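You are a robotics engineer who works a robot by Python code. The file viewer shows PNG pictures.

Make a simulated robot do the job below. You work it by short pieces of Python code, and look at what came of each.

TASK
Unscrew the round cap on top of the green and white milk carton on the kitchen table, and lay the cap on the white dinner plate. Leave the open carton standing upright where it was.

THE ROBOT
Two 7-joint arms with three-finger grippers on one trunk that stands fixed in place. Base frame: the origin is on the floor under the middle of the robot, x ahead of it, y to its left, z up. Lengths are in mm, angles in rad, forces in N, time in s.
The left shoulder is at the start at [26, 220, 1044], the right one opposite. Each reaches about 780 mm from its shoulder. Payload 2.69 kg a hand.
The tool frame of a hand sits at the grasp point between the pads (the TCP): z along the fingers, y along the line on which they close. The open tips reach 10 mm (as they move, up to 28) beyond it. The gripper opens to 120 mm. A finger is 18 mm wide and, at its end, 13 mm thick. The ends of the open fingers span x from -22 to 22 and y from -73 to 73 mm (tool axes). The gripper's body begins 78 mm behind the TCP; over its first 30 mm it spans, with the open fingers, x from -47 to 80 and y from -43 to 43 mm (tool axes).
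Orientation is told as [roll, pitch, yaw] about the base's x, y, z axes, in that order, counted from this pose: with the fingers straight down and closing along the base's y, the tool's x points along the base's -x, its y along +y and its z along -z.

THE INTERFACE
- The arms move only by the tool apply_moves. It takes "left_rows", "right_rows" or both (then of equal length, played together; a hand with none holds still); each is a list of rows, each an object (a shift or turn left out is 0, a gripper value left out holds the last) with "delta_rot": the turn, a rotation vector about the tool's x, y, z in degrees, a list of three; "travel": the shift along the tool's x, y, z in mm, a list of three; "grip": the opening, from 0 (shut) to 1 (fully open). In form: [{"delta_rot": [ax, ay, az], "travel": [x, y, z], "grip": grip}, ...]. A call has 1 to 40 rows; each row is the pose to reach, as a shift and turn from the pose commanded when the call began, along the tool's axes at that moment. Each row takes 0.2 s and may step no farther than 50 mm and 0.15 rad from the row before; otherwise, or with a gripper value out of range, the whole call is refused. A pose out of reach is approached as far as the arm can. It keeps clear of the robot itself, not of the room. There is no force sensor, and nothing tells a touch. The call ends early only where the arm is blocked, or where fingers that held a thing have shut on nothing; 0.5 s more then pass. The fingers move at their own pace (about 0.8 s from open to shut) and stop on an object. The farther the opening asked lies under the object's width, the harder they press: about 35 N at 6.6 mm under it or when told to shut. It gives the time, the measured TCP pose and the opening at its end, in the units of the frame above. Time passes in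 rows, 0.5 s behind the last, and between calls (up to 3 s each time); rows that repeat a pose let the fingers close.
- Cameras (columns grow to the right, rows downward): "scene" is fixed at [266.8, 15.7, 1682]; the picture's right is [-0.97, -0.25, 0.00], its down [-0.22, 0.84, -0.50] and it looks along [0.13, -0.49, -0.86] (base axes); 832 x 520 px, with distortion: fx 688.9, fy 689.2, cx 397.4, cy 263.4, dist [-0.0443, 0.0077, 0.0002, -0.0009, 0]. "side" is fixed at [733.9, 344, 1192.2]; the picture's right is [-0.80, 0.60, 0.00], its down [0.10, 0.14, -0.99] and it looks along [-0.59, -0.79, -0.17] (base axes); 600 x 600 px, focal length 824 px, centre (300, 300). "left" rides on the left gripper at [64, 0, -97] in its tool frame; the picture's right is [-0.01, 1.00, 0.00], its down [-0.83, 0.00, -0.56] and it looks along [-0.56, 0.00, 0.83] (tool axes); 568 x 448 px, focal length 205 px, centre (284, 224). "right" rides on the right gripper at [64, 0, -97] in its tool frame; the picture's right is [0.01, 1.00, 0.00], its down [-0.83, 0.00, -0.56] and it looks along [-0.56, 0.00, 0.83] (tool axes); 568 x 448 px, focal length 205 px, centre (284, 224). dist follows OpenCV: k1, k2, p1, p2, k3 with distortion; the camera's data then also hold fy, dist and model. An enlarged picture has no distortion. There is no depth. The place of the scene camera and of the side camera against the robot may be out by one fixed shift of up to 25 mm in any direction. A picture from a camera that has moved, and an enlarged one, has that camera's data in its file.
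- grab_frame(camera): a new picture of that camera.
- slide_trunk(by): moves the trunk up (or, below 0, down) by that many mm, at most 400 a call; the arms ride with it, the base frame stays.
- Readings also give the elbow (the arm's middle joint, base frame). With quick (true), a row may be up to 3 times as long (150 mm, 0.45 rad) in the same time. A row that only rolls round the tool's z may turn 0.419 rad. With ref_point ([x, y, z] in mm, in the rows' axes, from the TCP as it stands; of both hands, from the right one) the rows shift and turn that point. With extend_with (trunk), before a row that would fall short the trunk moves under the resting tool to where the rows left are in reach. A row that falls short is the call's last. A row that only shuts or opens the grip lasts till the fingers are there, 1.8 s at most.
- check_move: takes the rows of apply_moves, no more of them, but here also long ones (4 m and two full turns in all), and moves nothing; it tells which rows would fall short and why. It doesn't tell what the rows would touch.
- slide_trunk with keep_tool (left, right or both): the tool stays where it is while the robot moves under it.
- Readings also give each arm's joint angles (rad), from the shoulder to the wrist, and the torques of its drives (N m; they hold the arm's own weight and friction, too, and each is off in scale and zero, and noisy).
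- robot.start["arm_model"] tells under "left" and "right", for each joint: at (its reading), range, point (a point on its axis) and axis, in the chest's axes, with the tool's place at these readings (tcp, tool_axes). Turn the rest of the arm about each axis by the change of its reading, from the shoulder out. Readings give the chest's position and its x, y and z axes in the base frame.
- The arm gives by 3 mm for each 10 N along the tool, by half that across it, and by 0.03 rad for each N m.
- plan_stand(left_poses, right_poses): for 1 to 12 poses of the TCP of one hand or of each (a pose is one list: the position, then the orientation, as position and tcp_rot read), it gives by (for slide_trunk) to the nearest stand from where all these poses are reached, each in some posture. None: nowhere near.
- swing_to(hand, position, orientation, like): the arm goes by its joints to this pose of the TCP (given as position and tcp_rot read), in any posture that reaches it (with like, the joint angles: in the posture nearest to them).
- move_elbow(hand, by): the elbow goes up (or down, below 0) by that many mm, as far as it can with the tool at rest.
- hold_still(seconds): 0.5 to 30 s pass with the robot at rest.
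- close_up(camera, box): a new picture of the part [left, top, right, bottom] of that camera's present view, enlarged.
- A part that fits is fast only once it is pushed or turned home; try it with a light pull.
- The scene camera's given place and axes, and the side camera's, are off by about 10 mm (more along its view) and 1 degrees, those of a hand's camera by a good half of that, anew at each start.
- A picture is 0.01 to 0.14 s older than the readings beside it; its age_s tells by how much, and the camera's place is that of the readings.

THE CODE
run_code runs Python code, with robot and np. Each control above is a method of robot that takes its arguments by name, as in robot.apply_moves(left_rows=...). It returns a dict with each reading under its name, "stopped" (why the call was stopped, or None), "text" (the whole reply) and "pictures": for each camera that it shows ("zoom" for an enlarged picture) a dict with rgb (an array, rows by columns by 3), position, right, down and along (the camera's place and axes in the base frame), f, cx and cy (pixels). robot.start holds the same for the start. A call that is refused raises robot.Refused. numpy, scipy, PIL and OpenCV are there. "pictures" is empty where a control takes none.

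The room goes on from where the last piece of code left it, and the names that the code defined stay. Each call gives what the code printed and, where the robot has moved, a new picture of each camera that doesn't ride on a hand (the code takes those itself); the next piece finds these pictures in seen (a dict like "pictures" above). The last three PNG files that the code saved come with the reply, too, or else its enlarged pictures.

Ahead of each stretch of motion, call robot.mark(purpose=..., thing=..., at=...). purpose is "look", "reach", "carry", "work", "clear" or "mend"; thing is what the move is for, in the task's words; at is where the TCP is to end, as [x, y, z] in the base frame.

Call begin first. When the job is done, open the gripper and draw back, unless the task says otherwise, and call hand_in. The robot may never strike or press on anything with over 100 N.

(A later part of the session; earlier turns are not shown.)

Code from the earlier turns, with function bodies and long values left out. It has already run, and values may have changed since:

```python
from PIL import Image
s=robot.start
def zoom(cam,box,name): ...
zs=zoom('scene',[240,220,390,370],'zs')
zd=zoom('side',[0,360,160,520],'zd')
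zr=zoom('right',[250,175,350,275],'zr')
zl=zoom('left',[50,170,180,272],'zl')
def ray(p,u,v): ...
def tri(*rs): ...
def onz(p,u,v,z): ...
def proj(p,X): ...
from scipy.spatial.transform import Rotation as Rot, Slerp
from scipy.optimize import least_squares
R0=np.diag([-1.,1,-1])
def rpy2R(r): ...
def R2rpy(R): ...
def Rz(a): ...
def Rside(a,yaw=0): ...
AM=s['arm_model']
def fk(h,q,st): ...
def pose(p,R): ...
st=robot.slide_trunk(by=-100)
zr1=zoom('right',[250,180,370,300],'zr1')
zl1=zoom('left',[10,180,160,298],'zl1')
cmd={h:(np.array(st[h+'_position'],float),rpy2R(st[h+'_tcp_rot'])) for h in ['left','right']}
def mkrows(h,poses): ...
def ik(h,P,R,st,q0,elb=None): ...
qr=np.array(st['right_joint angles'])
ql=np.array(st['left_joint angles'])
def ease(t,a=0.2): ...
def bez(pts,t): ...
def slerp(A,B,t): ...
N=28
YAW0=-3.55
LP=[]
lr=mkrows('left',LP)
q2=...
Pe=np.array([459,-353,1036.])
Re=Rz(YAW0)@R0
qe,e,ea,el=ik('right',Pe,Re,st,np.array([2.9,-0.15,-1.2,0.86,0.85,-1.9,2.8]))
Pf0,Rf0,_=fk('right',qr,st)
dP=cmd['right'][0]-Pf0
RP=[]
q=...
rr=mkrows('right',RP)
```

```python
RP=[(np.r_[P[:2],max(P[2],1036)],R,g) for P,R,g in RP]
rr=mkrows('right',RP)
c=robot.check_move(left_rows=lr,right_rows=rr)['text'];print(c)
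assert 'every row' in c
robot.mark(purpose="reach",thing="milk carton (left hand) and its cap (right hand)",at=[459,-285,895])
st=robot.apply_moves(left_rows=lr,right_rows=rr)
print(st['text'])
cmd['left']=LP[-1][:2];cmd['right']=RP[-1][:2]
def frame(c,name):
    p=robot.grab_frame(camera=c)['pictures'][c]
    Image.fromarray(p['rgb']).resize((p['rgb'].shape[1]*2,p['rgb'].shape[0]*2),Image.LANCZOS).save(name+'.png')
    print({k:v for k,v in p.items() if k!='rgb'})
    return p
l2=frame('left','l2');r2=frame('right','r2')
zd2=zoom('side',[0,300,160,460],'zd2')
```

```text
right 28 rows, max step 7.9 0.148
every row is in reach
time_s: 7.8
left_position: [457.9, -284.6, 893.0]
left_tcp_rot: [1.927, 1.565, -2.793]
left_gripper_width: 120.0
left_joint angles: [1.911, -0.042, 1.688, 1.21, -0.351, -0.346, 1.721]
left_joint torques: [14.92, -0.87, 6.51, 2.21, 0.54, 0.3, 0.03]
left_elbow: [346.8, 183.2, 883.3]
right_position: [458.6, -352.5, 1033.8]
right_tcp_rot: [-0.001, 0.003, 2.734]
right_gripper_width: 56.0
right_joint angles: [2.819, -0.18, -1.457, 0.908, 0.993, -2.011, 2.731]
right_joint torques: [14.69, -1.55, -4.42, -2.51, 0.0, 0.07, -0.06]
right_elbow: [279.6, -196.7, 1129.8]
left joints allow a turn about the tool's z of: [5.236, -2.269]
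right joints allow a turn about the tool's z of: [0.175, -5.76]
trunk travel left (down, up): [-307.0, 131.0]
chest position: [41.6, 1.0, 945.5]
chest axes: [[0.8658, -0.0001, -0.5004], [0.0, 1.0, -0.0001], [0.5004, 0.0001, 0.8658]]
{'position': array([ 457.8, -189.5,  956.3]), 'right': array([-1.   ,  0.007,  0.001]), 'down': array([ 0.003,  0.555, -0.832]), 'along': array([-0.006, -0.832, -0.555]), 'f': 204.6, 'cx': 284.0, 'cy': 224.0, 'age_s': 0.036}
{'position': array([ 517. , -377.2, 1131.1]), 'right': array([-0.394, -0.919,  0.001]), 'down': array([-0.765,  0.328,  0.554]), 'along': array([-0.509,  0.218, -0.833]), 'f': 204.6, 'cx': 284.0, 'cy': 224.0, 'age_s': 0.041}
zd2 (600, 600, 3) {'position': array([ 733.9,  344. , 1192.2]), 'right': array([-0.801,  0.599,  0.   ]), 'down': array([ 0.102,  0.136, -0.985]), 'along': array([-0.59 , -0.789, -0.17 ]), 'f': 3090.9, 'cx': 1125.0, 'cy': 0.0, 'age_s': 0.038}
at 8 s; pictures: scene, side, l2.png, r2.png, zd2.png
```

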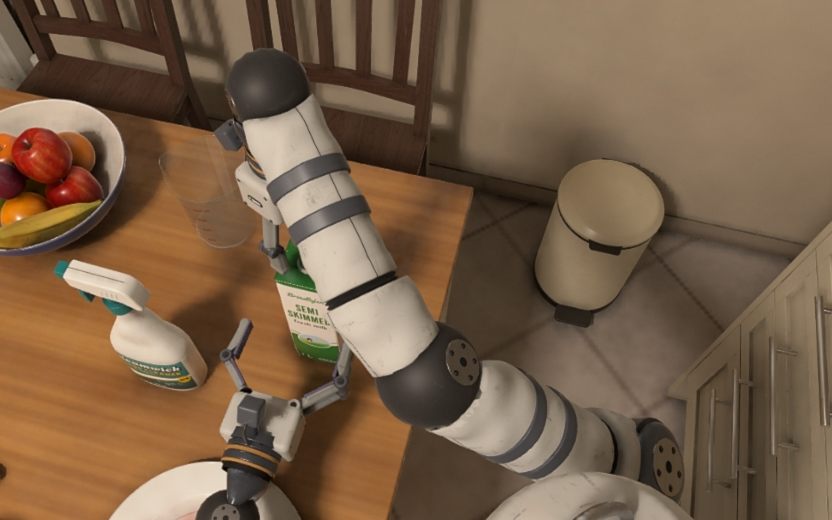

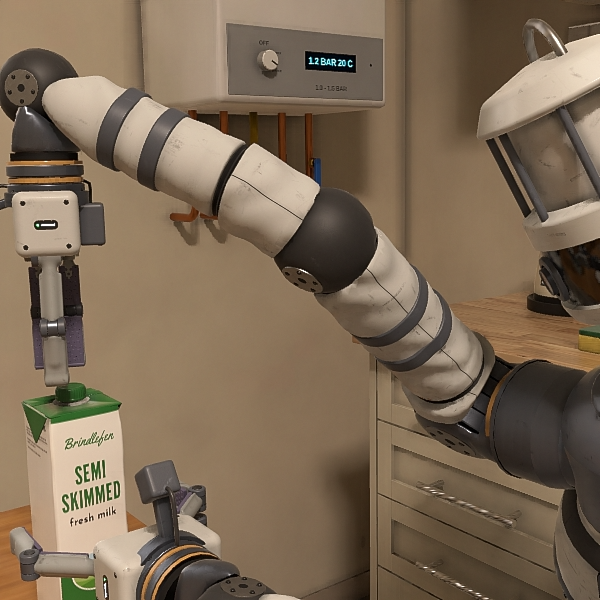

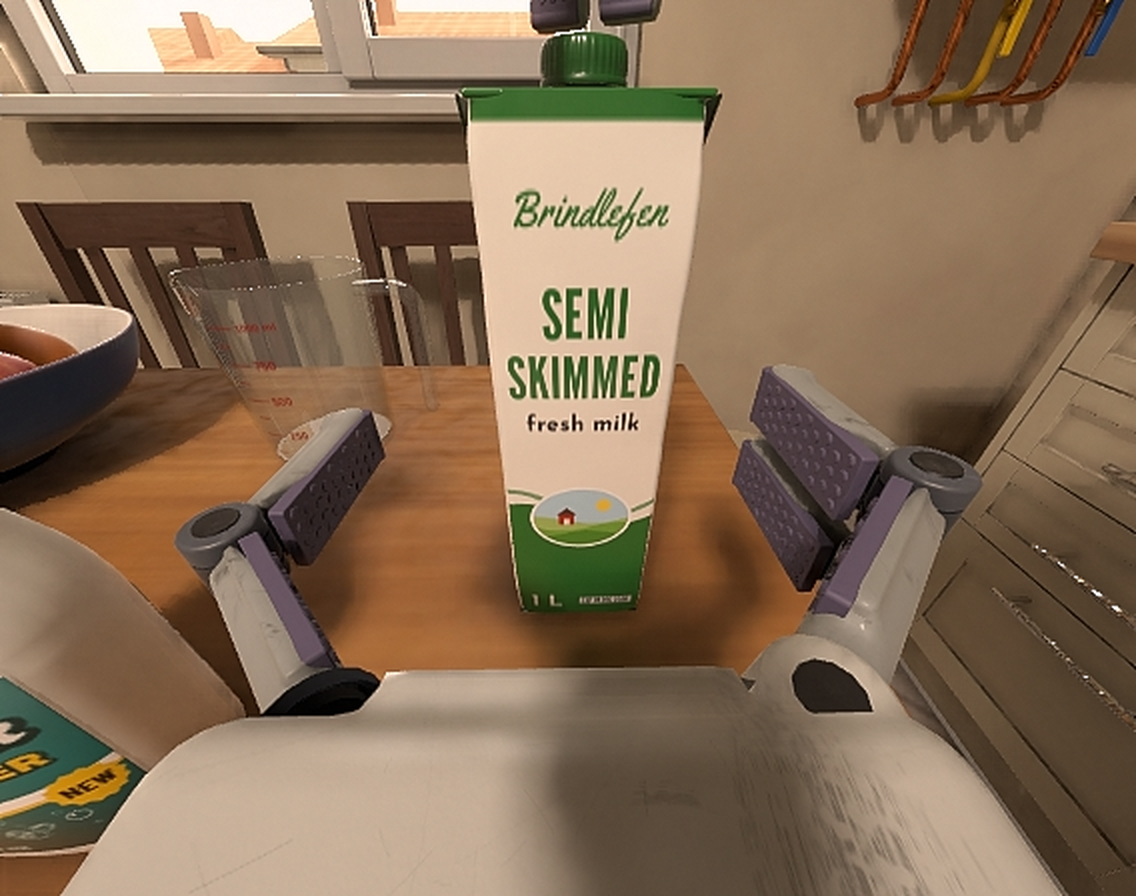

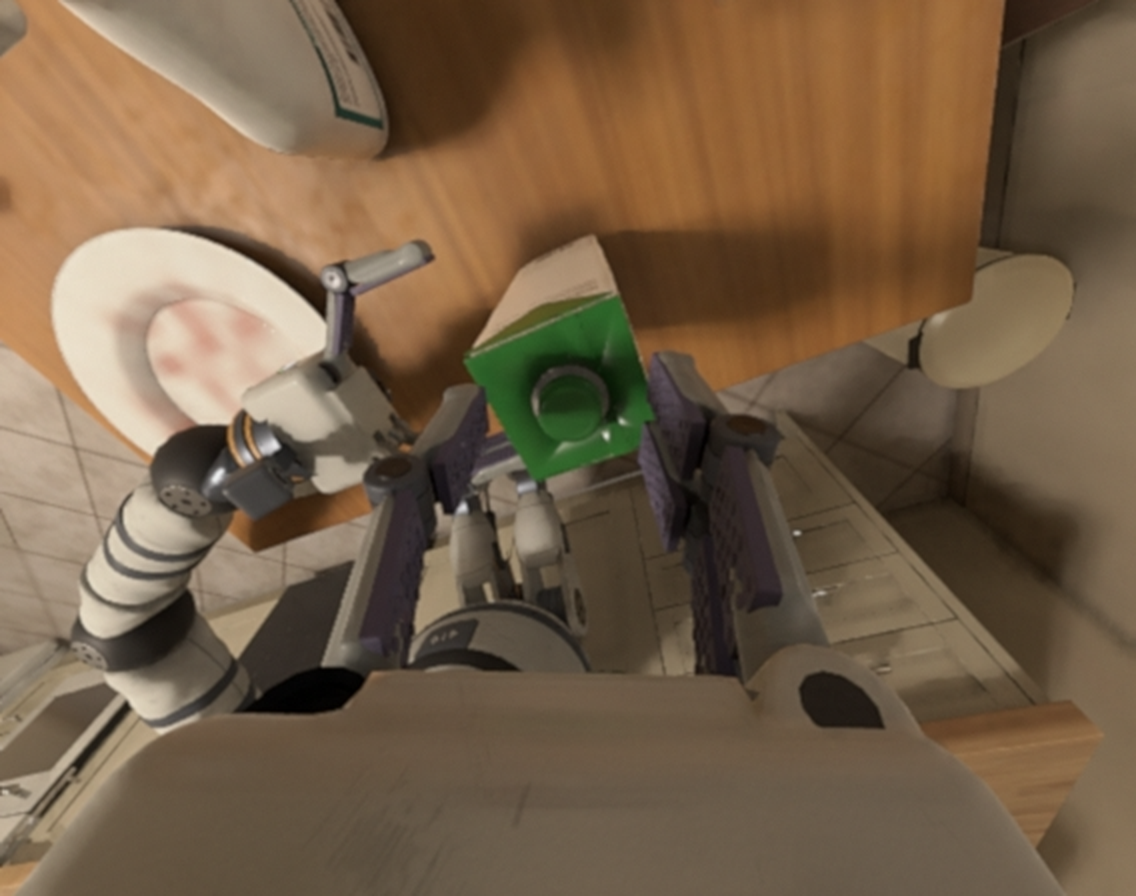

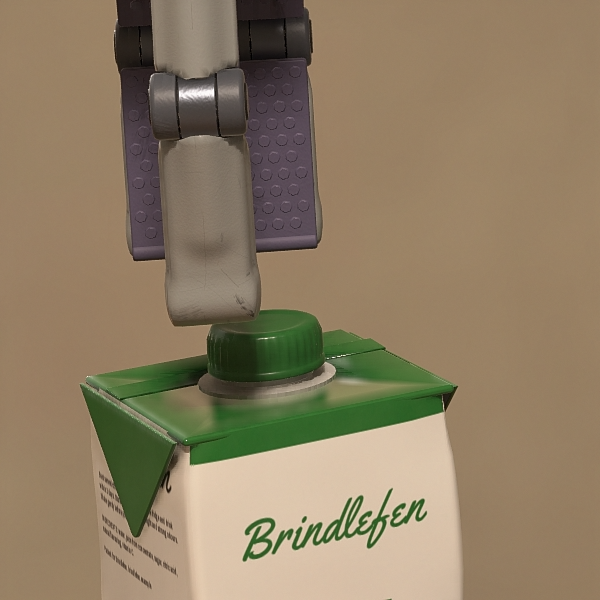

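```python
zr2=zoom('right',[215,135,365,253],'zr2')
zl2=zoom('left',[220,0,370,118],'zl2')
zl2b=zoom('left',[160,140,410,337],'zl2b')
st2=st
```

```text
zr2 (448, 568, 3) {'position': array([ 517. , -377.2, 1131.1]), 'right': array([-0.394, -0.919,  0.001]), 'down': array([-0.765,  0.328,  0.554]), 'along': array([-0.509,  0.218, -0.833]), 'f': 774.7, 'cx': 261.3, 'cy': 337.6, 'age_s': 0.041}
zl2 (448, 568, 3) {'position': array([ 457.8, -189.5,  956.3]), 'right': array([-1.   ,  0.007,  0.001]), 'down': array([ 0.003,  0.555, -0.832]), 'along': array([-0.006, -0.832, -0.555]), 'f': 774.7, 'cx': 242.3, 'cy': 848.2, 'age_s': 0.036}
zl2b (448, 568, 3) {'position': array([ 457.8, -189.5,  956.3]), 'right': array([-1.   ,  0.007,  0.001]), 'down': array([ 0.003,  0.555, -0.832]), 'along': array([-0.006, -0.832, -0.555]), 'f': 464.8, 'cx': 281.7, 'cy': 191.1, 'age_s': 0.036}
at 8 s; pictures: zr2.png, zl2.png, zl2b.png
```

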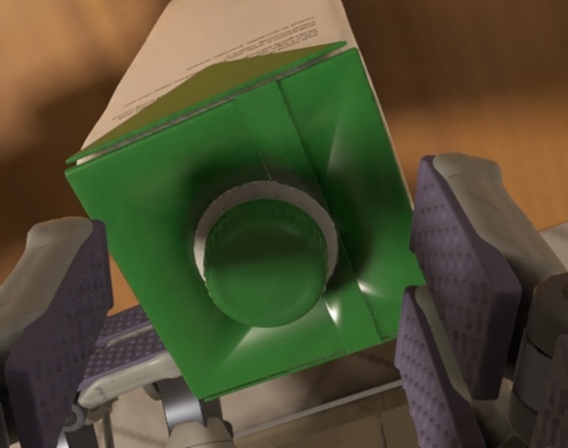

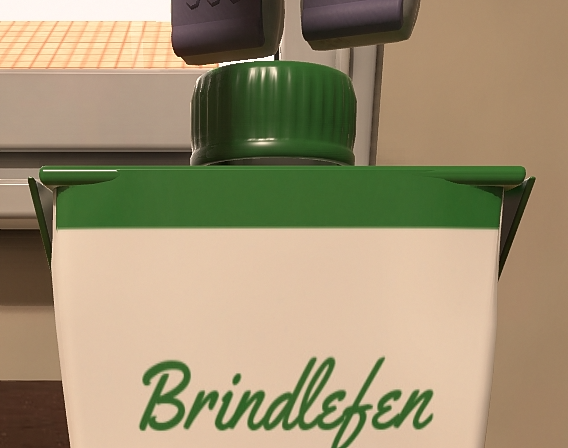

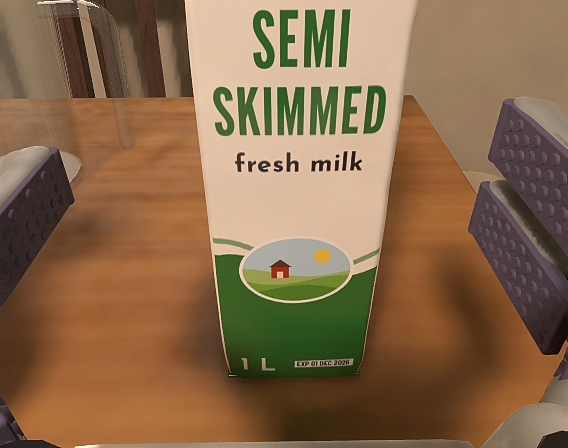

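```python
obs=[('scene',zs,dict(A=(280,207),B=(469,252),C=(525,90),D=(341,48),Bb=(507,501),Ab=(360,465),K=(398,122))),
('side',zd,dict(A=(188,219),B=(456,161),C=(340,105),D=(87,152),K=(265,97))),
('right',zr,dict(A=(345,365),B=(356,244),C=(204,243),D=(204,362),Bb=(311,44),Cb=(208,45),K=(279,326))),
('left',zl,dict(B=(217,278),C=(48,279),Bb=(488,56),K=(148,366))),
('right',zr1,dict(B=(382,393),C=(174,391),Bb=(293,131),Cb=(181,131))),
('left',zl1,dict(B=(35,408),Bb=(468,99),Cb=(352,98))),
('right',zr2,dict(A=(66,173),D=(357,48),B=(200,399),K=(266,273))),
('right',r2,dict(Db=(297,117.5))),
('left',zl2,dict(A=(40,170),B=(526,170))),
('left',zl2b,dict(Ab=(228,377),Bb=(360,375)))]
def tp_(st,h): return np.array(st[h+'_position'],float),rpy2R(st[h+'_tcp_rot'])
fobs=[('left',zl2b,tp_(st2,'left'),120,0,[(9,-1,58,149),(-9,-1,75,199),(22,1,504,100),(4,1,488,157),(-4,1,481,182),(-22,1,468,228)]),
('right',zr2,tp_(st2,'right'),56,1,[(9,-1,103,222),(-9,-1,112,305),(22,1,421,158),(4,1,410,248),(-4,1,404,288),(-22,1,395,362)]),
('right',p0_right,tp_(s,'right'),120.3,0,[(9,-1,186,205),(-9,-1,192.5,228.5),(22,1,386,188),(4,1,378.5,213),(-4,1,375,225),(-22,1,369,245)]),
('side',zd2,tp_(st2,'right'),56,1,[(22,1,134,257),(-22,1,317,244)]),
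('left',zl2,tp_(st2,'right'),56,1,[(22,1,175,55),(4,1,264,45),(-4,1,304,40),(-22,1,402,27)])]
cams=['scene','side','left','right']
def corr(p,e):
    M=np.c_[p['right'],p['down'],p['along']];M2=M@Rot.from_rotvec(e[3:]).as_matrix()
    q=dict(p);q.update(position=np.array(p['position'])+M@e[:3],right=M2[:,0],down=M2[:,1],along=M2[:,2]);return q
def cpts(v):
    cx,cy,yaw,wx,wy,bx,by,zt,zb,zk=v;R=Rz(yaw);c=np.array([cx,cy,0]);d={}
    for n,(a,b) in dict(A=(1,1),B=(-1,1),C=(-1,-1),D=(1,-1)).items():
        d[n]=c+R@[a*wx/2,b*wy/2,zt];d[n+'b']=c+R@[a*bx/2,b*by/2,zb]
    d['K']=c+[0,0,zk];return d
def res(x,show=False):
    E={c:x[6*i:6*i+6] for i,c in enumerate(cams)};d=cpts(x[24:34]);zt=x[34:36];r=[]
    d['K']=d['K']+[x[36],x[37],0]
    for c,p,o in obs:
        q=corr(p,E[c]);sg=2.0 if p['f']>300 else 0.7
        for n,uv in o.items():
            e=(proj(q,d[n])-uv)/sg;r+=list(e)
            if show and np.abs(e).max()>1.5: print(c,n,e)
    for c,p,(P,R),w,k,o in fobs:
        q=corr(p,E[c]);sg=2.5 if p['f']>300 else 0.8
        for xx,sy,u,v in o:
            e=(proj(q,P+R@[xx,sy*w/2,zt[k]])-(u,v))/sg;r+=list(e)
            if show and np.abs(e).max()>1.5: print(c,w,xx,e)
    for c in cams:
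        k=1 if c in('left','right') else 2.5
        r+=list(E[c][:3]/(4*k))+list(E[c][3:]/(0.008*k))
    r+=[(zt[0]-9.5)/1.5,x[36]/3,x[37]/3]
    return np.array(r)
x0=np.r_[np.zeros(24),452,-350,0,68,66,64,64,975,760,990,10,25,0,0]
sol=least_squares(res,x0,loss='soft_l1',x_scale='jac');x=sol.x;res(x,True)
E={c:x[6*i:6*i+6] for i,c in enumerate(cams)};print(E);print(x[24:]);print(np.sqrt(np.diag(np.linalg.inv(sol.jac.T@sol.jac)))[24:])
```

```text
right A [ 0.19  -1.646]
right B [1.545 0.125]
right B [-0.733  3.182]
right C [-1.221  3.387]
left Cb [0.56  1.988]
right 120.3 -9 [1.803 0.711]
{'scene': array([5.208, 9.164, 2.16 , 0.   , 0.013, 0.005]), 'side': array([-1.58 , -6.864,  1.807, -0.003,  0.027,  0.012]), 'left': array([ -0.177,  -0.168, -11.911,  -0.001,   0.008,   0.005]), 'right': array([ 1.7  , -1.164, -8.889,  0.009, -0.004, -0.006])}
[ 449.704 -350.63    -0.007   66.018   65.022   64.754   64.261  981.026
  760.934  995.475    9.736   26.948    0.656   -0.434]
[0.234 0.304 0.005 0.401 0.439 0.979 1.01  0.425 1.059 0.639 0.694 0.554
 0.416 0.43 ]
at 8 s; pictures: none, as the robot has not moved
```

```python
def ony(p,u,v,y):
    o,d=ray(p,u,v);return o+d*(y-o[1])/d[1]
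q=corr(zl2b,E['left']);print(ony(q,202,160,-320),ony(q,392,160,-320),ony(q,196,100,-320),ony(q,403,100,-320))
def sync(st):
    for h in ['left','right']: cmd[h]=tp_(st,h)
sync(st)
P0,Rl=cmd['left'];PL=np.array([450,-346,893.])
n=7
LP=[(bez([P0,[450,-305,893],PL],float(ease(i/n,0.3))),Rl,1-0.22*max(0,(i-3)/4)) for i in range(1,n+1)]
LP+=[(PL,Rl,72/120),(PL,Rl,61/120)]
lr=mkrows('left',LP)
c=robot.check_move(left_rows=lr)['text'];print(c);assert 'every row' in c
robot.mark(purpose="reach",thing="milk carton",at=PL.tolist())
st=robot.apply_moves(left_rows=lr);print(st['text'])
zr3=zoom('right',[215,135,365,253],'zr3')
l3=frame('left','l3')
zd3=zoom('side',[0,300,160,460],'zd3')
```

```text
[ 483.31  -320.     882.471] [ 417.164 -320.     881.911] [ 483.145 -320.     904.581] [ 416.574 -320.     904.189]
left 9 rows, max step 14.2 0
every row is in reach
time_s: 10.9
left_position: [449.7, -347.2, 893.9]
left_tcp_rot: [2.138, 1.564, -2.581]
left_gripper_width: 67.9
left_joint angles: [1.913, -0.278, 1.7, 0.934, -0.332, -0.382, 1.669]
left_joint torques: [14.29, -0.95, 6.05, 1.03, 0.58, 0.52, -0.05]
left_elbow: [328.9, 111.9, 887.3]
right_position: [458.5, -352.6, 1033.9]
right_tcp_rot: [0.001, 0.003, 2.736]
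right_gripper_width: 56.0
right_joint angles: [2.819, -0.18, -1.457, 0.906, 0.993, -2.011, 2.73]
right_joint torques: [14.17, -1.29, -4.44, -2.29, 0.01, 0.05, -0.01]
right_elbow: [279.6, -196.7, 1129.8]
left joints allow a turn about the tool's z of: [5.061, -2.094]
trunk travel left (down, up): [-307.0, 131.0]
chest position: [41.5, 0.9, 945.5]
chest axes: [[0.8659, 0.0, -0.5003], [0.0, 1.0, 0.0], [0.5003, 0.0, 0.8659]]
zr3 (448, 568, 3) {'position': array([ 517. , -377.1, 1131.2]), 'right': array([-0.391, -0.92 ,  0.001]), 'down': array([-0.766,  0.326,  0.554]), 'along': array([-0.51 ,  0.216, -0.832]), 'f': 774.7, 'cx': 261.3, 'cy': 337.6, 'age_s': 0.034}
{'position': array([ 451.8, -250.4,  956. ]), 'right': array([-1.   ,  0.005,  0.001]), 'down': array([ 0.002,  0.552, -0.834]), 'along': array([-0.005, -0.834, -0.552]), 'f': 204.6, 'cx': 284.0, 'cy': 224.0, 'age_s': 0.029}
zd3 (600, 600, 3) {'position': array([ 733.9,  344. , 1192.2]), 'right': array([-0.801,  0.599,  0.   ]), 'down': array([ 0.102,  0.136, -0.985]), 'along': array([-0.59 , -0.789, -0.17 ]), 'f': 3090.9, 'cx': 1125.0, 'cy': 0.0, 'age_s': 0.031}
at 11 s; pictures: scene, side, zr3.png, l3.png, zd3.png
```

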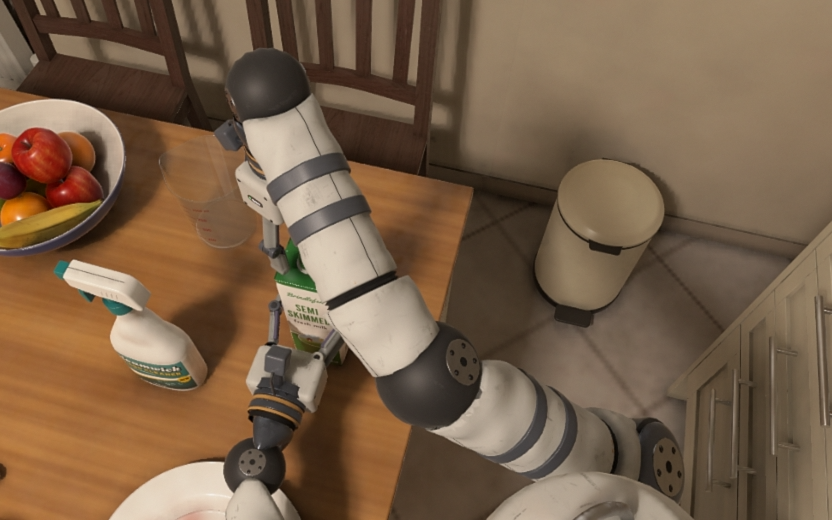

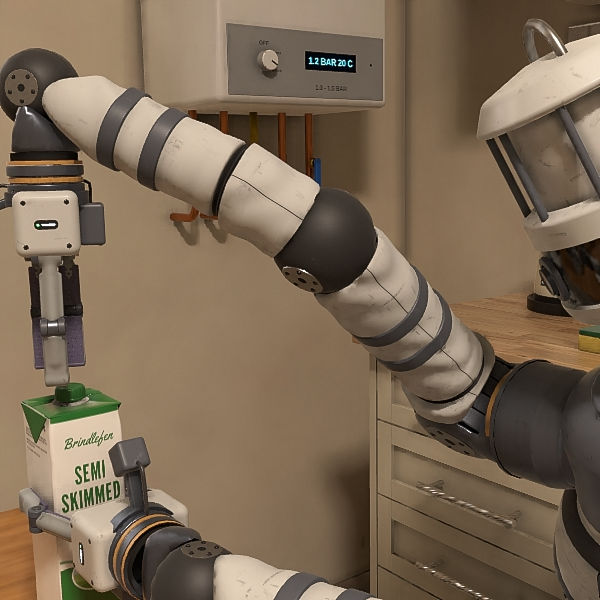

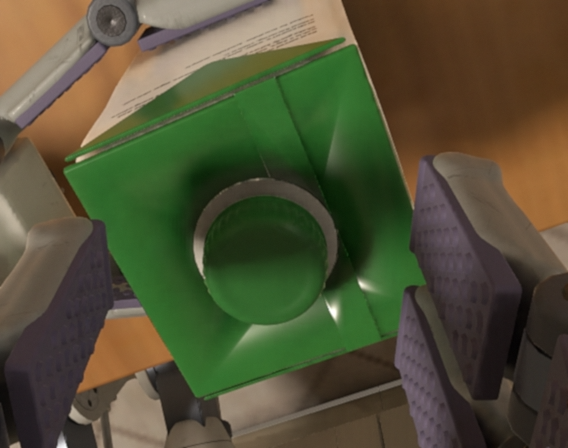

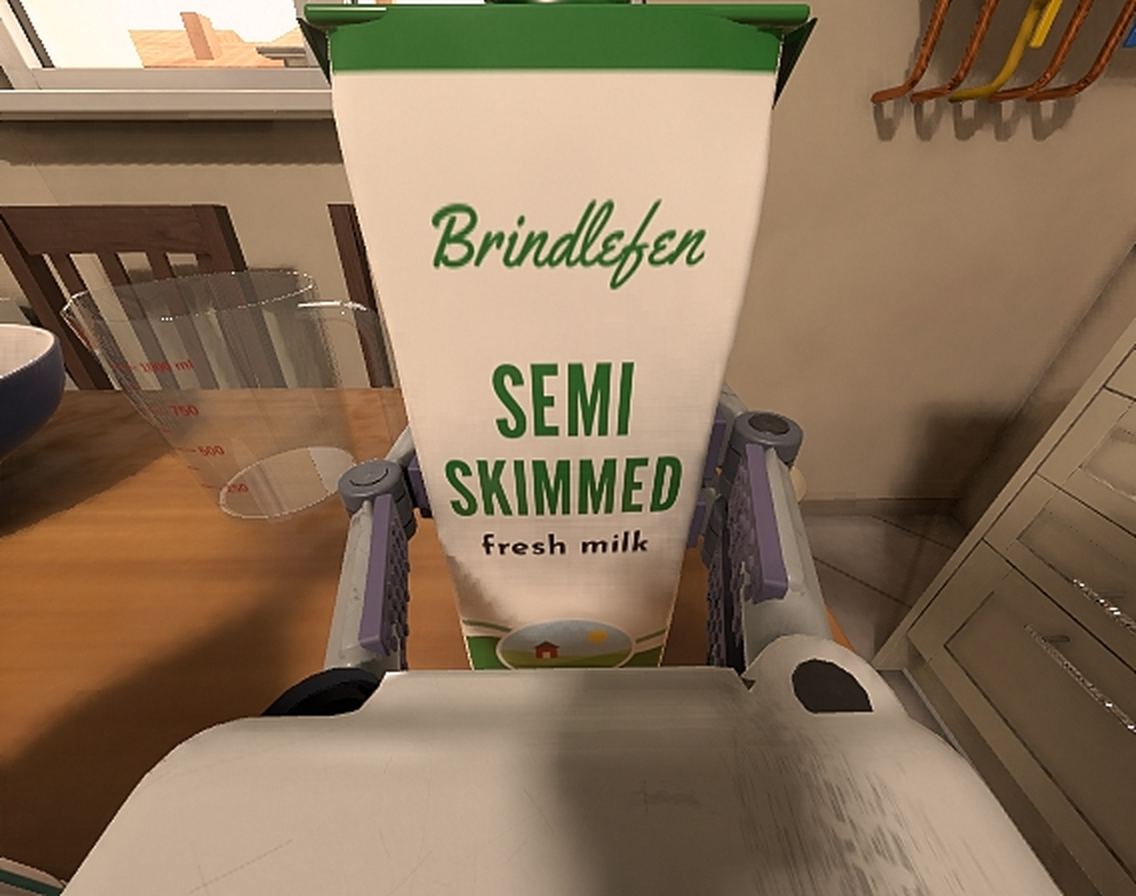

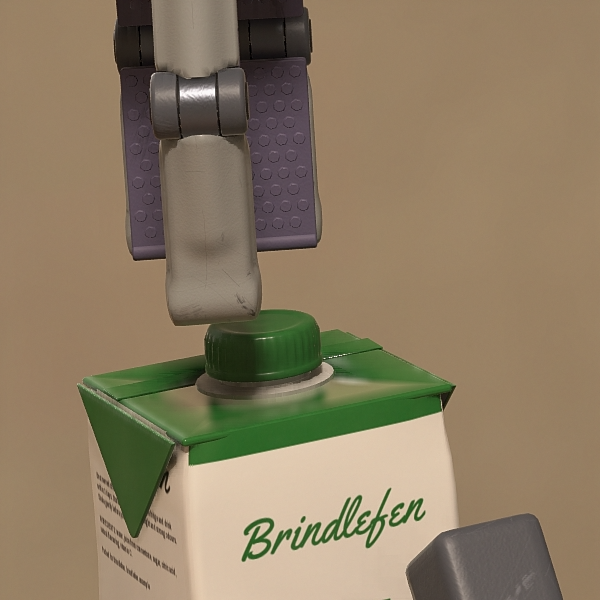

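```python
K=onz(corr(zr3,E['right']),265,270,995.5);print(K,tri(ray(corr(zr3,E['right']),265,270),ray(corr(zd3,E['side']),262.5,322)))
sync(st)
P0,Rr=cmd['right'];PR=np.array([K[0],K[1],1013.3]);RR=Rz(st['right_tcp_rot'][2])@R0
n=5
RP=[(bez([P0,[K[0],K[1],1028],PR],float(ease(i/n,0.3))),slerp(Rr,RR,i/n),0.45-0.1*i/n) for i in range(1,n+1)]
RP+=[(PR,RR,0.0)]
rr=mkrows('right',RP)
c=robot.check_move(right_rows=rr)['text'];print(c);assert 'every row' in c
robot.mark(purpose="reach",thing="round cap",at=PR.tolist())
st=robot.apply_moves(right_rows=rr);print(st['text'])
zr4=zoom('right',[205,135,365,261],'zr4')
zd4=zoom('side',[0,300,160,460],'zd4')
```

```text
[ 451.458 -351.184  995.5  ] (array([ 450.977, -351.058,  995.674]), [0.5, 0.5])
right 6 rows, max step 6.7 0.001
every row is in reach
time_s: 13.0
left_position: [449.6, -347.2, 893.8]
left_tcp_rot: [2.341, 1.567, -2.379]
left_gripper_width: 67.9
left_joint angles: [1.913, -0.278, 1.7, 0.935, -0.332, -0.382, 1.667]
left_joint torques: [14.27, -0.48, 6.49, 1.8, 0.65, 0.61, 0.02]
left_elbow: [328.9, 111.9, 887.3]
right_position: [452.9, -351.3, 1014.8]
right_tcp_rot: [-0.005, -0.01, 2.738]
right_gripper_width: 26.9
right_joint angles: [2.806, -0.241, -1.449, 1.054, 0.976, -1.957, 2.66]
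right_joint torques: [14.22, -0.95, -4.86, -2.44, -0.17, 0.02, -0.04]
right_elbow: [280.5, -176.7, 1121.7]
right joints allow a turn about the tool's z of: [0.349, -5.76]
trunk travel left (down, up): [-307.0, 131.0]
chest position: [41.6, 0.9, 945.4]
chest axes: [[0.8658, 0.0, -0.5004], [0.0, 1.0, 0.0], [0.5004, 0.0, 0.8658]]
zr4 (448, 568, 3) {'position': array([ 511.4, -376.4, 1110. ]), 'right': array([-0.392, -0.92 , -0.003]), 'down': array([-0.761,  0.323,  0.563]), 'along': array([-0.517,  0.223, -0.826]), 'f': 726.2, 'cx': 280.4, 'cy': 316.3, 'age_s': 0.027}
zd4 (600, 600, 3) {'position': array([ 733.9,  344. , 1192.2]), 'right': array([-0.801,  0.599,  0.   ]), 'down': array([ 0.102,  0.136, -0.985]), 'along': array([-0.59 , -0.789, -0.17 ]), 'f': 3090.9, 'cx': 1125.0, 'cy': 0.0, 'age_s': 0.024}
at 13 s; pictures: scene, side, zr4.png, zd4.png
```

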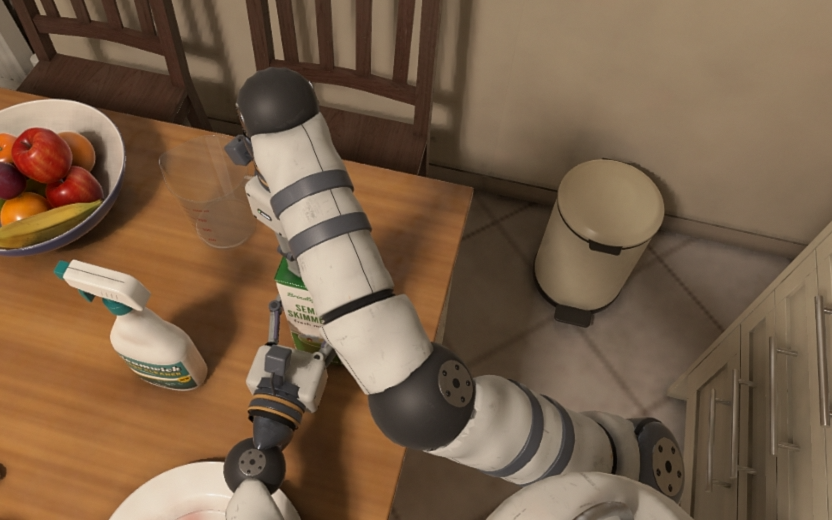

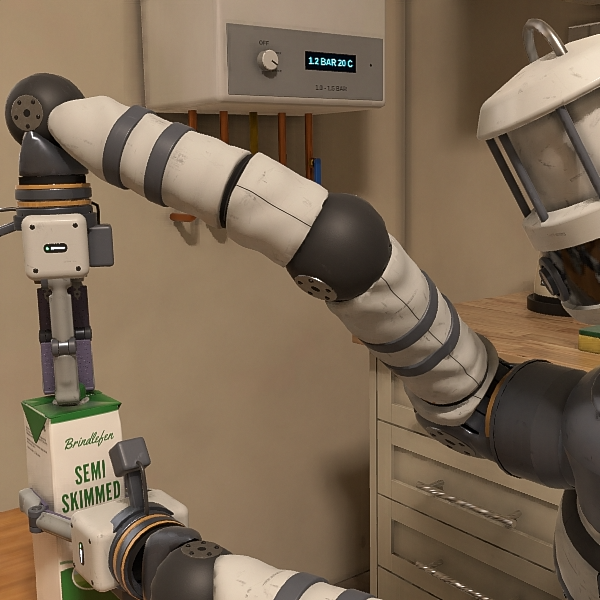

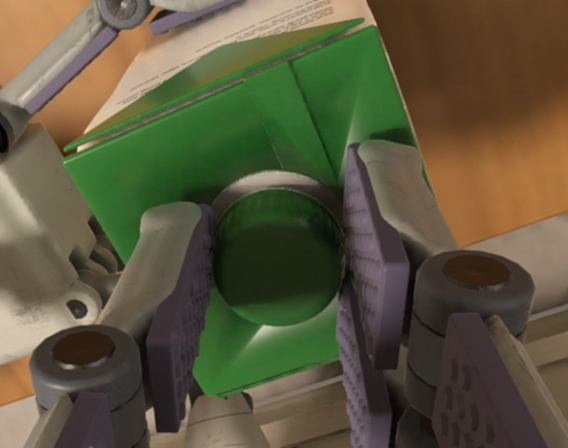

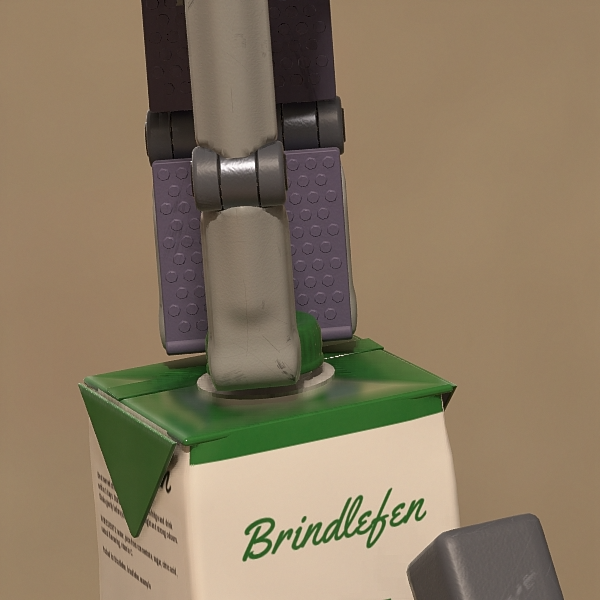

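```python
st4=st
A=5.58
def turnrows(n,A,rise):
    return [{'delta_rot':[0,0,-float(np.degrees(A*ease(i/n,0.12)))],'travel':[0,0,-float(rise*ease(i/n,0.12))]} for i in range(1,n+1)]
rr=turnrows(22,A,2.6)
c=robot.check_move(right_rows=rr)['text'];print(c);assert 'every row' in c
robot.mark(purpose="work",thing="unscrew the round cap",at=[451.5,-351.2,1017])
try:
    st=robot.apply_moves(right_rows=rr)
except robot.Refused as e:
    print('refused',e)
    rr=[{'delta_rot':[0,0,-float(np.degrees(A*i/38))],'travel':[0,0,-2.6*i/38]} for i in range(1,39)]
    st=robot.apply_moves(right_rows=rr)
print(st['text'])
zr5=zoom('right',[205,135,365,261],'zr5')
zd5=zoom('side',[20,345,120,445],'zd5')
```

```text
every row is in reach
time_s: 17.8
left_position: [449.7, -347.2, 893.8]
left_tcp_rot: [2.464, 1.566, -2.252]
left_gripper_width: 67.9
left_joint angles: [1.915, -0.278, 1.7, 0.935, -0.332, -0.38, 1.667]
left_joint torques: [15.19, -1.45, 6.43, 2.52, 0.74, 0.04, 0.13]
left_elbow: [328.9, 111.9, 887.3]
right_position: [451.1, -351.7, 1018.6]
right_tcp_rot: [0.001, -0.004, 2.034]
right_gripper_width: 26.9
right_joint angles: [2.971, -0.19, -1.121, 1.042, 0.723, -1.831, -2.794]
right_joint torques: [12.68, -0.63, -3.56, -3.15, -0.11, 0.3, -0.03]
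right_elbow: [256.3, -188.3, 1152.1]
right joints allow a turn about the tool's z of: [5.934, -0.175]
trunk travel left (down, up): [-307.0, 131.0]
chest position: [41.4, -0.6, 944.8]
chest axes: [[0.8653, 0.0, -0.5012], [0.0, 1.0, 0.0], [0.5012, 0.0, 0.8653]]
zr5 (448, 568, 3) {'position': array([ 480.1, -408.9, 1114.4]), 'right': array([-0.893, -0.451,  0.001]), 'down': array([-0.373,  0.74 ,  0.56 ]), 'along': array([-0.253,  0.5  , -0.828]), 'f': 726.2, 'cx': 280.4, 'cy': 316.3, 'age_s': 0.028}
zd5 (600, 600, 3) {'position': array([ 733.9,  344. , 1192.2]), 'right': array([-0.801,  0.599,  0.   ]), 'down': array([ 0.102,  0.136, -0.985]), 'along': array([-0.59 , -0.789, -0.17 ]), 'f': 4945.5, 'cx': 1680.0, 'cy': -270.0, 'age_s': 0.025}
at 18 s; pictures: scene, side, zr5.png, zd5.png
```

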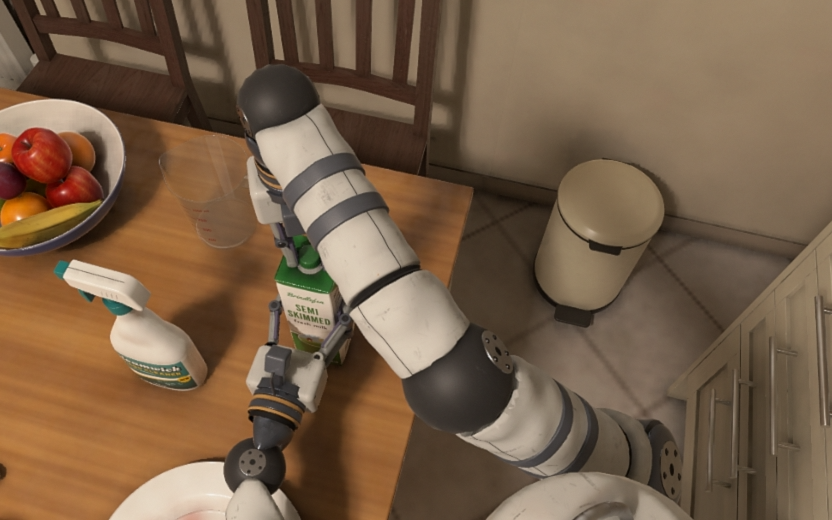

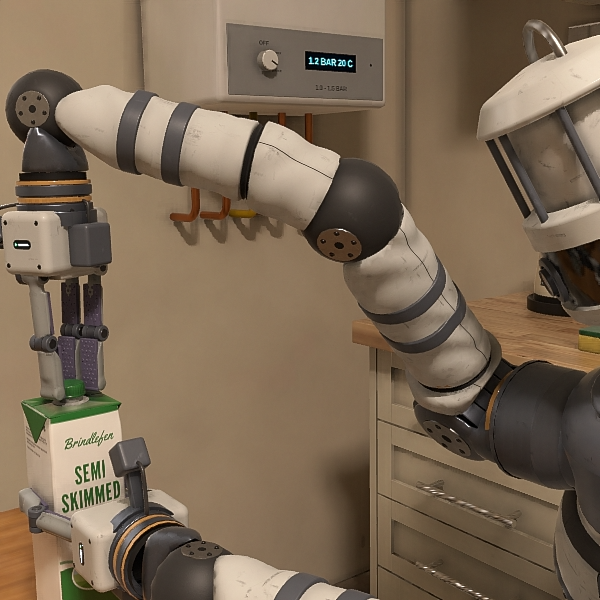

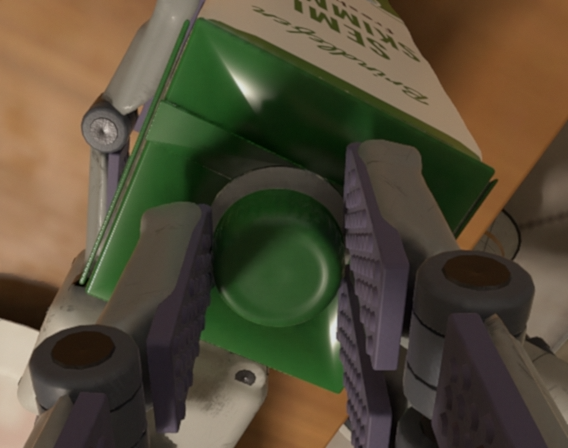

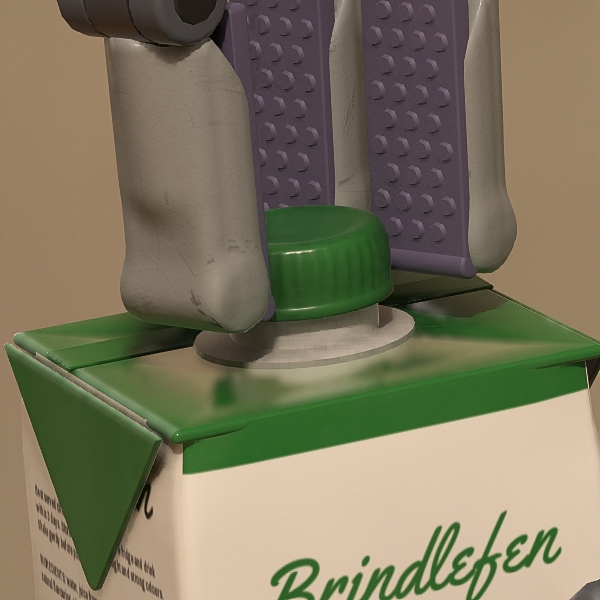

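```python
st5=st
robot.mark(purpose="work",thing="lift the round cap off its thread",at=[451.1,-351.7,1022.6])
st=robot.apply_moves(right_rows=[{'travel':[0,0,-2]},{'travel':[0,0,-4]}])
print(st['text'])
zd6=zoom('side',[20,345,120,445],'zd6')
```

```text
time_s: 18.4
left_position: [449.7, -347.2, 893.8]
left_tcp_rot: [2.418, 1.565, -2.301]
left_gripper_width: 67.9
left_joint angles: [1.915, -0.278, 1.7, 0.935, -0.332, -0.38, 1.669]
left_joint torques: [15.02, -1.43, 6.58, 2.21, 0.85, 0.06, 0.12]
left_elbow: [328.5, 112.9, 889.3]
right_position: [451.6, -352.0, 1019.6]
right_tcp_rot: [0.002, -0.003, 2.03]
right_gripper_width: 26.9
right_joint angles: [2.972, -0.183, -1.121, 1.026, 0.721, -1.84, -2.786]
right_joint torques: [12.8, -0.77, -4.14, -3.98, 0.01, 0.15, 0.04]
right_elbow: [252.9, -190.3, 1152.9]
right joints allow a turn about the tool's z of: [5.934, -0.175]
trunk travel left (down, up): [-307.0, 131.0]
chest position: [41.5, -0.7, 944.8]
chest axes: [[0.8652, 0.0001, -0.5014], [0.0, 1.0, 0.0001], [0.5014, -0.0001, 0.8652]]
zd6 (600, 600, 3) {'position': array([ 733.9,  344. , 1192.2]), 'right': array([-0.801,  0.599,  0.   ]), 'down': array([ 0.102,  0.136, -0.985]), 'along': array([-0.59 , -0.789, -0.17 ]), 'f': 4945.5, 'cx': 1680.0, 'cy': -270.0, 'age_s': 0.04}
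at 18 s; pictures: scene, side, zd6.png
```

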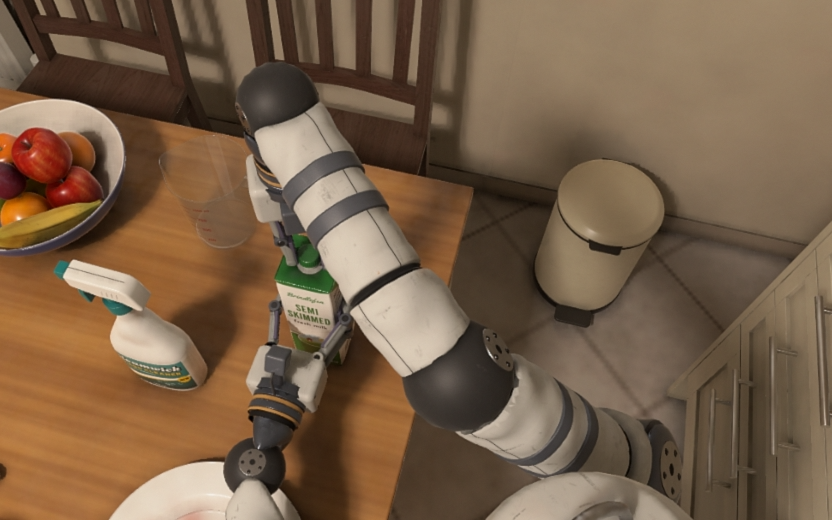

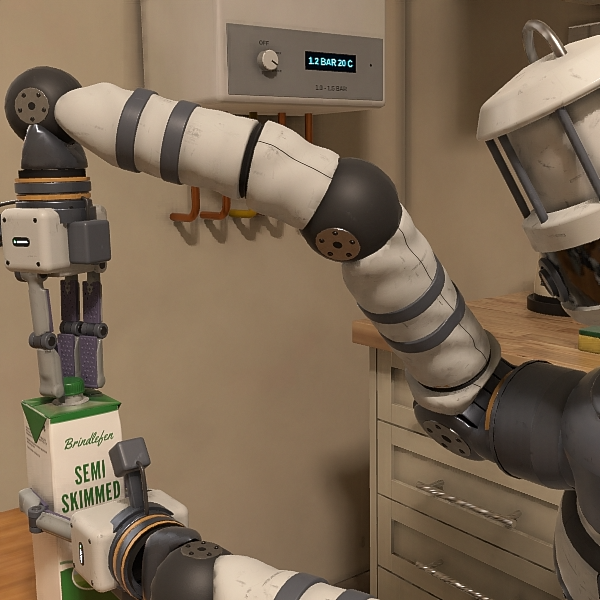

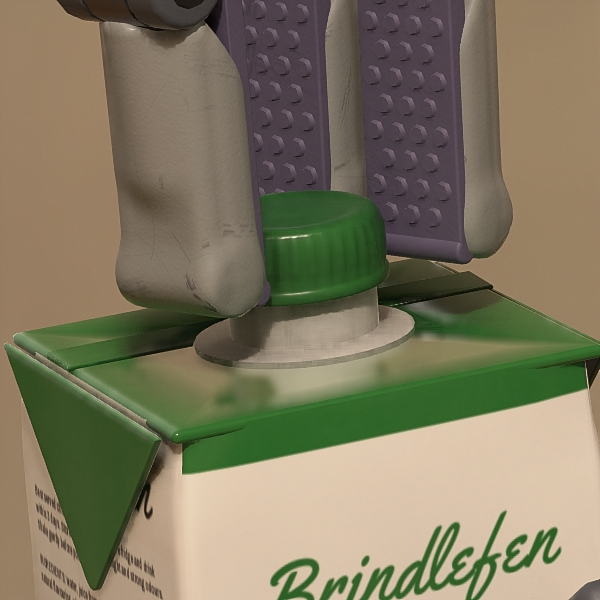

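```python
rr=[{'travel':[0,0,-d]} for d in (4,11,19,24)]
c=robot.check_move(right_rows=rr)['text'];print(c);assert 'every row' in c
robot.mark(purpose="carry",thing="round cap",at=[451.5,-352,1045])
st=robot.apply_moves(right_rows=rr)
print(st['text'])
zd7=zoom('side',[20,335,120,435],'zd7')
zr7=zoom('right',[205,135,365,261],'zr7')
st7=st
sync(st)
P0,Rl=cmd['left'];PL=np.array([410,150,915.]);n=17
LP=[(P0,Rl,0.95)]+[(bez([P0,P0+[0,170,0],P0+[0,330,5],PL],float(ease(i/n,0.3))),Rl,1.0) for i in range(1,n+1)]
lr=mkrows('left',LP)
print(robot.check_move(left_rows=lr)['text'])
q=np.array(st['left_joint angles'])
for P,R,g in LP[1::2]:
    q,e,ea,el=ik('left',P,R,st,q);print(P.round(),q.round(2),round(e,1),el.round())
```

```text
every row is in reach
time_s: 19.5
left_position: [449.7, -347.2, 893.8]
left_tcp_rot: [2.488, 1.565, -2.23]
left_gripper_width: 67.9
left_joint angles: [1.913, -0.278, 1.7, 0.935, -0.332, -0.382, 1.667]
left_joint torques: [14.44, -1.62, 6.92, 1.74, 0.73, 0.3, -0.07]
left_elbow: [328.5, 112.9, 889.3]
right_position: [451.0, -351.3, 1044.7]
right_tcp_rot: [0.002, -0.003, 2.03]
right_gripper_width: 26.9
right_joint angles: [2.964, -0.138, -1.164, 0.883, 0.747, -1.939, -2.751]
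right_joint torques: [13.89, -1.22, -3.34, -3.21, 0.07, 0.04, -0.05]
right_elbow: [256.8, -207.5, 1149.3]
right joints allow a turn about the tool's z of: [5.76, -0.175]
trunk travel left (down, up): [-307.0, 131.0]
chest position: [41.5, -0.7, 945.0]
chest axes: [[0.8654, 0.0001, -0.5011], [0.0, 1.0, 0.0002], [0.5011, -0.0001, 0.8654]]
zd7 (600, 600, 3) {'position': array([ 733.9,  344. , 1192.2]), 'right': array([-0.801,  0.599,  0.   ]), 'down': array([ 0.102,  0.136, -0.985]), 'along': array([-0.59 , -0.789, -0.17 ]), 'f': 4945.5, 'cx': 1680.0, 'cy': -210.0, 'age_s': 0.036}
zr7 (448, 568, 3) {'position': array([ 481.1, -409.1, 1140.2]), 'right': array([-0.895, -0.447,  0.001]), 'down': array([-0.37 ,  0.742,  0.559]), 'along': array([-0.25 ,  0.499, -0.829]), 'f': 726.2, 'cx': 280.4, 'cy': 316.3, 'age_s': 0.039}
left 18 rows, max step 42.0 0
every row is in reach
[ 450. -343.  894.] [ 1.91 -0.26  1.7   0.97 -0.33 -0.37  1.67] 0.0 [330. 119. 889.]
[ 450. -310.  894.] [ 1.92 -0.12  1.68  1.15 -0.33 -0.33  1.7 ] 0.0 [341. 157. 887.]
[ 449. -243.  894.] [ 1.92  0.12  1.67  1.41 -0.32 -0.3   1.72] 0.0 [347. 227. 886.]
[ 448. -160.  896.] [ 1.91  0.39  1.69  1.64 -0.31 -0.34  1.72] 0.0 [334. 305. 885.]
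[443. -77. 899.] [ 1.88  0.65  1.73  1.79 -0.29 -0.46  1.71] 0.0 [303. 373. 885.]
[435.   6. 904.] [ 1.84  0.89  1.79  1.87 -0.23 -0.63  1.68] 0.0 [258. 429. 889.]
[424.  84. 909.] [ 1.81  1.11  1.84  1.88 -0.16 -0.83  1.64] 0.0 [210. 467. 898.]
[414. 133. 913.] [ 1.79  1.23  1.87  1.86 -0.11 -0.97  1.61] 0.0 [179. 485. 906.]
[410. 150. 915.] [ 1.79  1.27  1.87  1.84 -0.1  -1.02  1.61] 0.0 [169. 489. 909.]
at 20 s; pictures: scene, side, zd7.png, zr7.png
```

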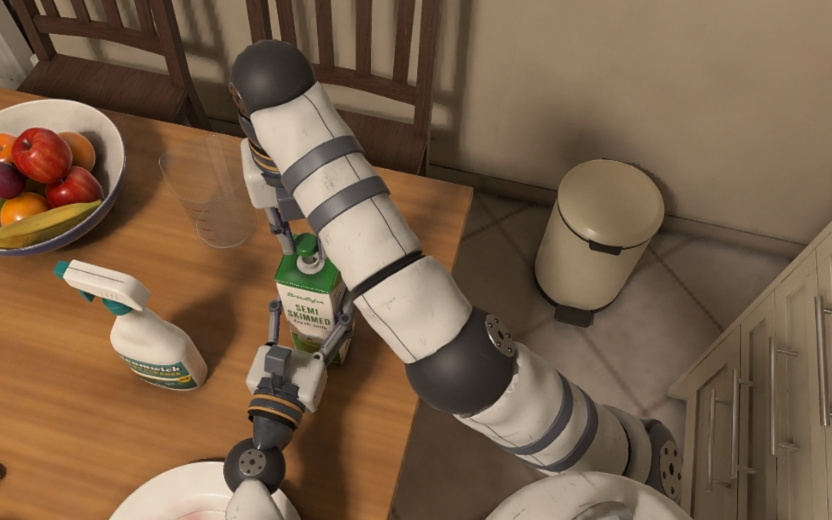

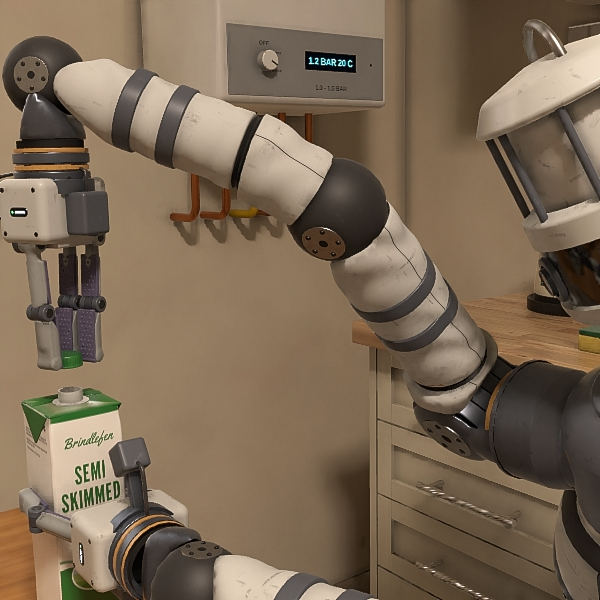

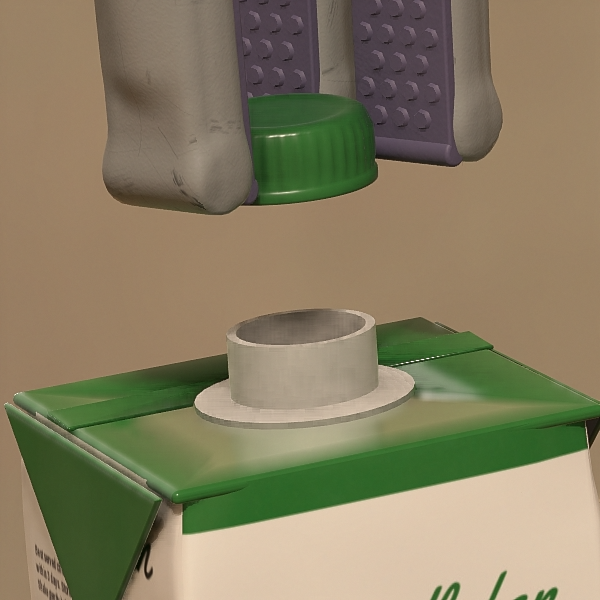

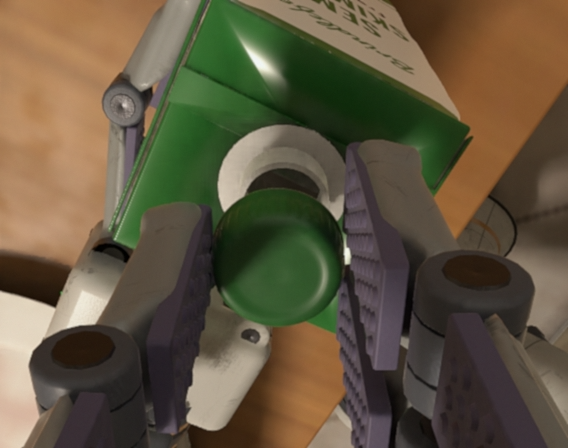

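```python
robot.mark(purpose="clear",thing="milk carton",at=PL.tolist())
st=robot.apply_moves(left_rows=lr);print(st['text'])
l8=frame('left','l8')
zl8=zoom('left',[120,180,340,353],'zl8')
zs8=zoom('scene',[100,400,320,520],'zs8')
```

```text
time_s: 24.3
left_position: [409.1, 152.5, 915.8]
left_tcp_rot: [1.955, 1.567, -2.76]
left_gripper_width: 120.0
left_joint angles: [1.759, 1.276, 1.911, 1.855, -0.113, -1.012, 1.625]
left_joint torques: [9.91, 2.15, 6.53, 0.78, 1.24, 0.01, 0.06]
left_elbow: [167.7, 492.3, 906.7]
right_position: [450.9, -351.3, 1044.2]
right_tcp_rot: [0.002, -0.003, 2.03]
right_gripper_width: 26.9
right_joint angles: [2.964, -0.138, -1.164, 0.887, 0.747, -1.937, -2.751]
right_joint torques: [13.43, -2.18, -3.77, -3.49, -0.01, 0.01, -0.01]
right_elbow: [256.8, -207.5, 1149.3]
left joints allow a turn about the tool's z of: [4.887, -1.396]
trunk travel left (down, up): [-307.0, 131.0]
chest position: [41.5, -0.6, 945.0]
chest axes: [[0.8653, 0.0, -0.5012], [0.0, 1.0, 0.0], [0.5012, 0.0, 0.8653]]
{'position': array([409.3, 247.8, 980.2]), 'right': array([-1.   ,  0.002, -0.002]), 'down': array([ 0.003,  0.554, -0.832]), 'along': array([-0.001, -0.832, -0.554]), 'f': 204.6, 'cx': 284.0, 'cy': 224.0, 'age_s': 0.051}
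zl8 (448, 568, 3) {'position': array([409.3, 247.8, 980.2]), 'right': array([-1.   ,  0.002, -0.002]), 'down': array([ 0.003,  0.554, -0.832]), 'along': array([-0.001, -0.832, -0.554]), 'f': 528.2, 'cx': 423.4, 'cy': 114.3, 'age_s': 0.051}
zs8 (518, 832, 3) {'position': array([ 266.8,   15.7, 1682. ]), 'right': array([-0.968, -0.251,  0.   ]), 'down': array([-0.217,  0.836, -0.504]), 'along': array([ 0.127, -0.488, -0.864]), 'f': 2564.3, 'cx': 1120.6, 'cy': -479.2, 'age_s': 0.03}
at 24 s; pictures: scene, side, l8.png, zl8.png, zs8.png
```

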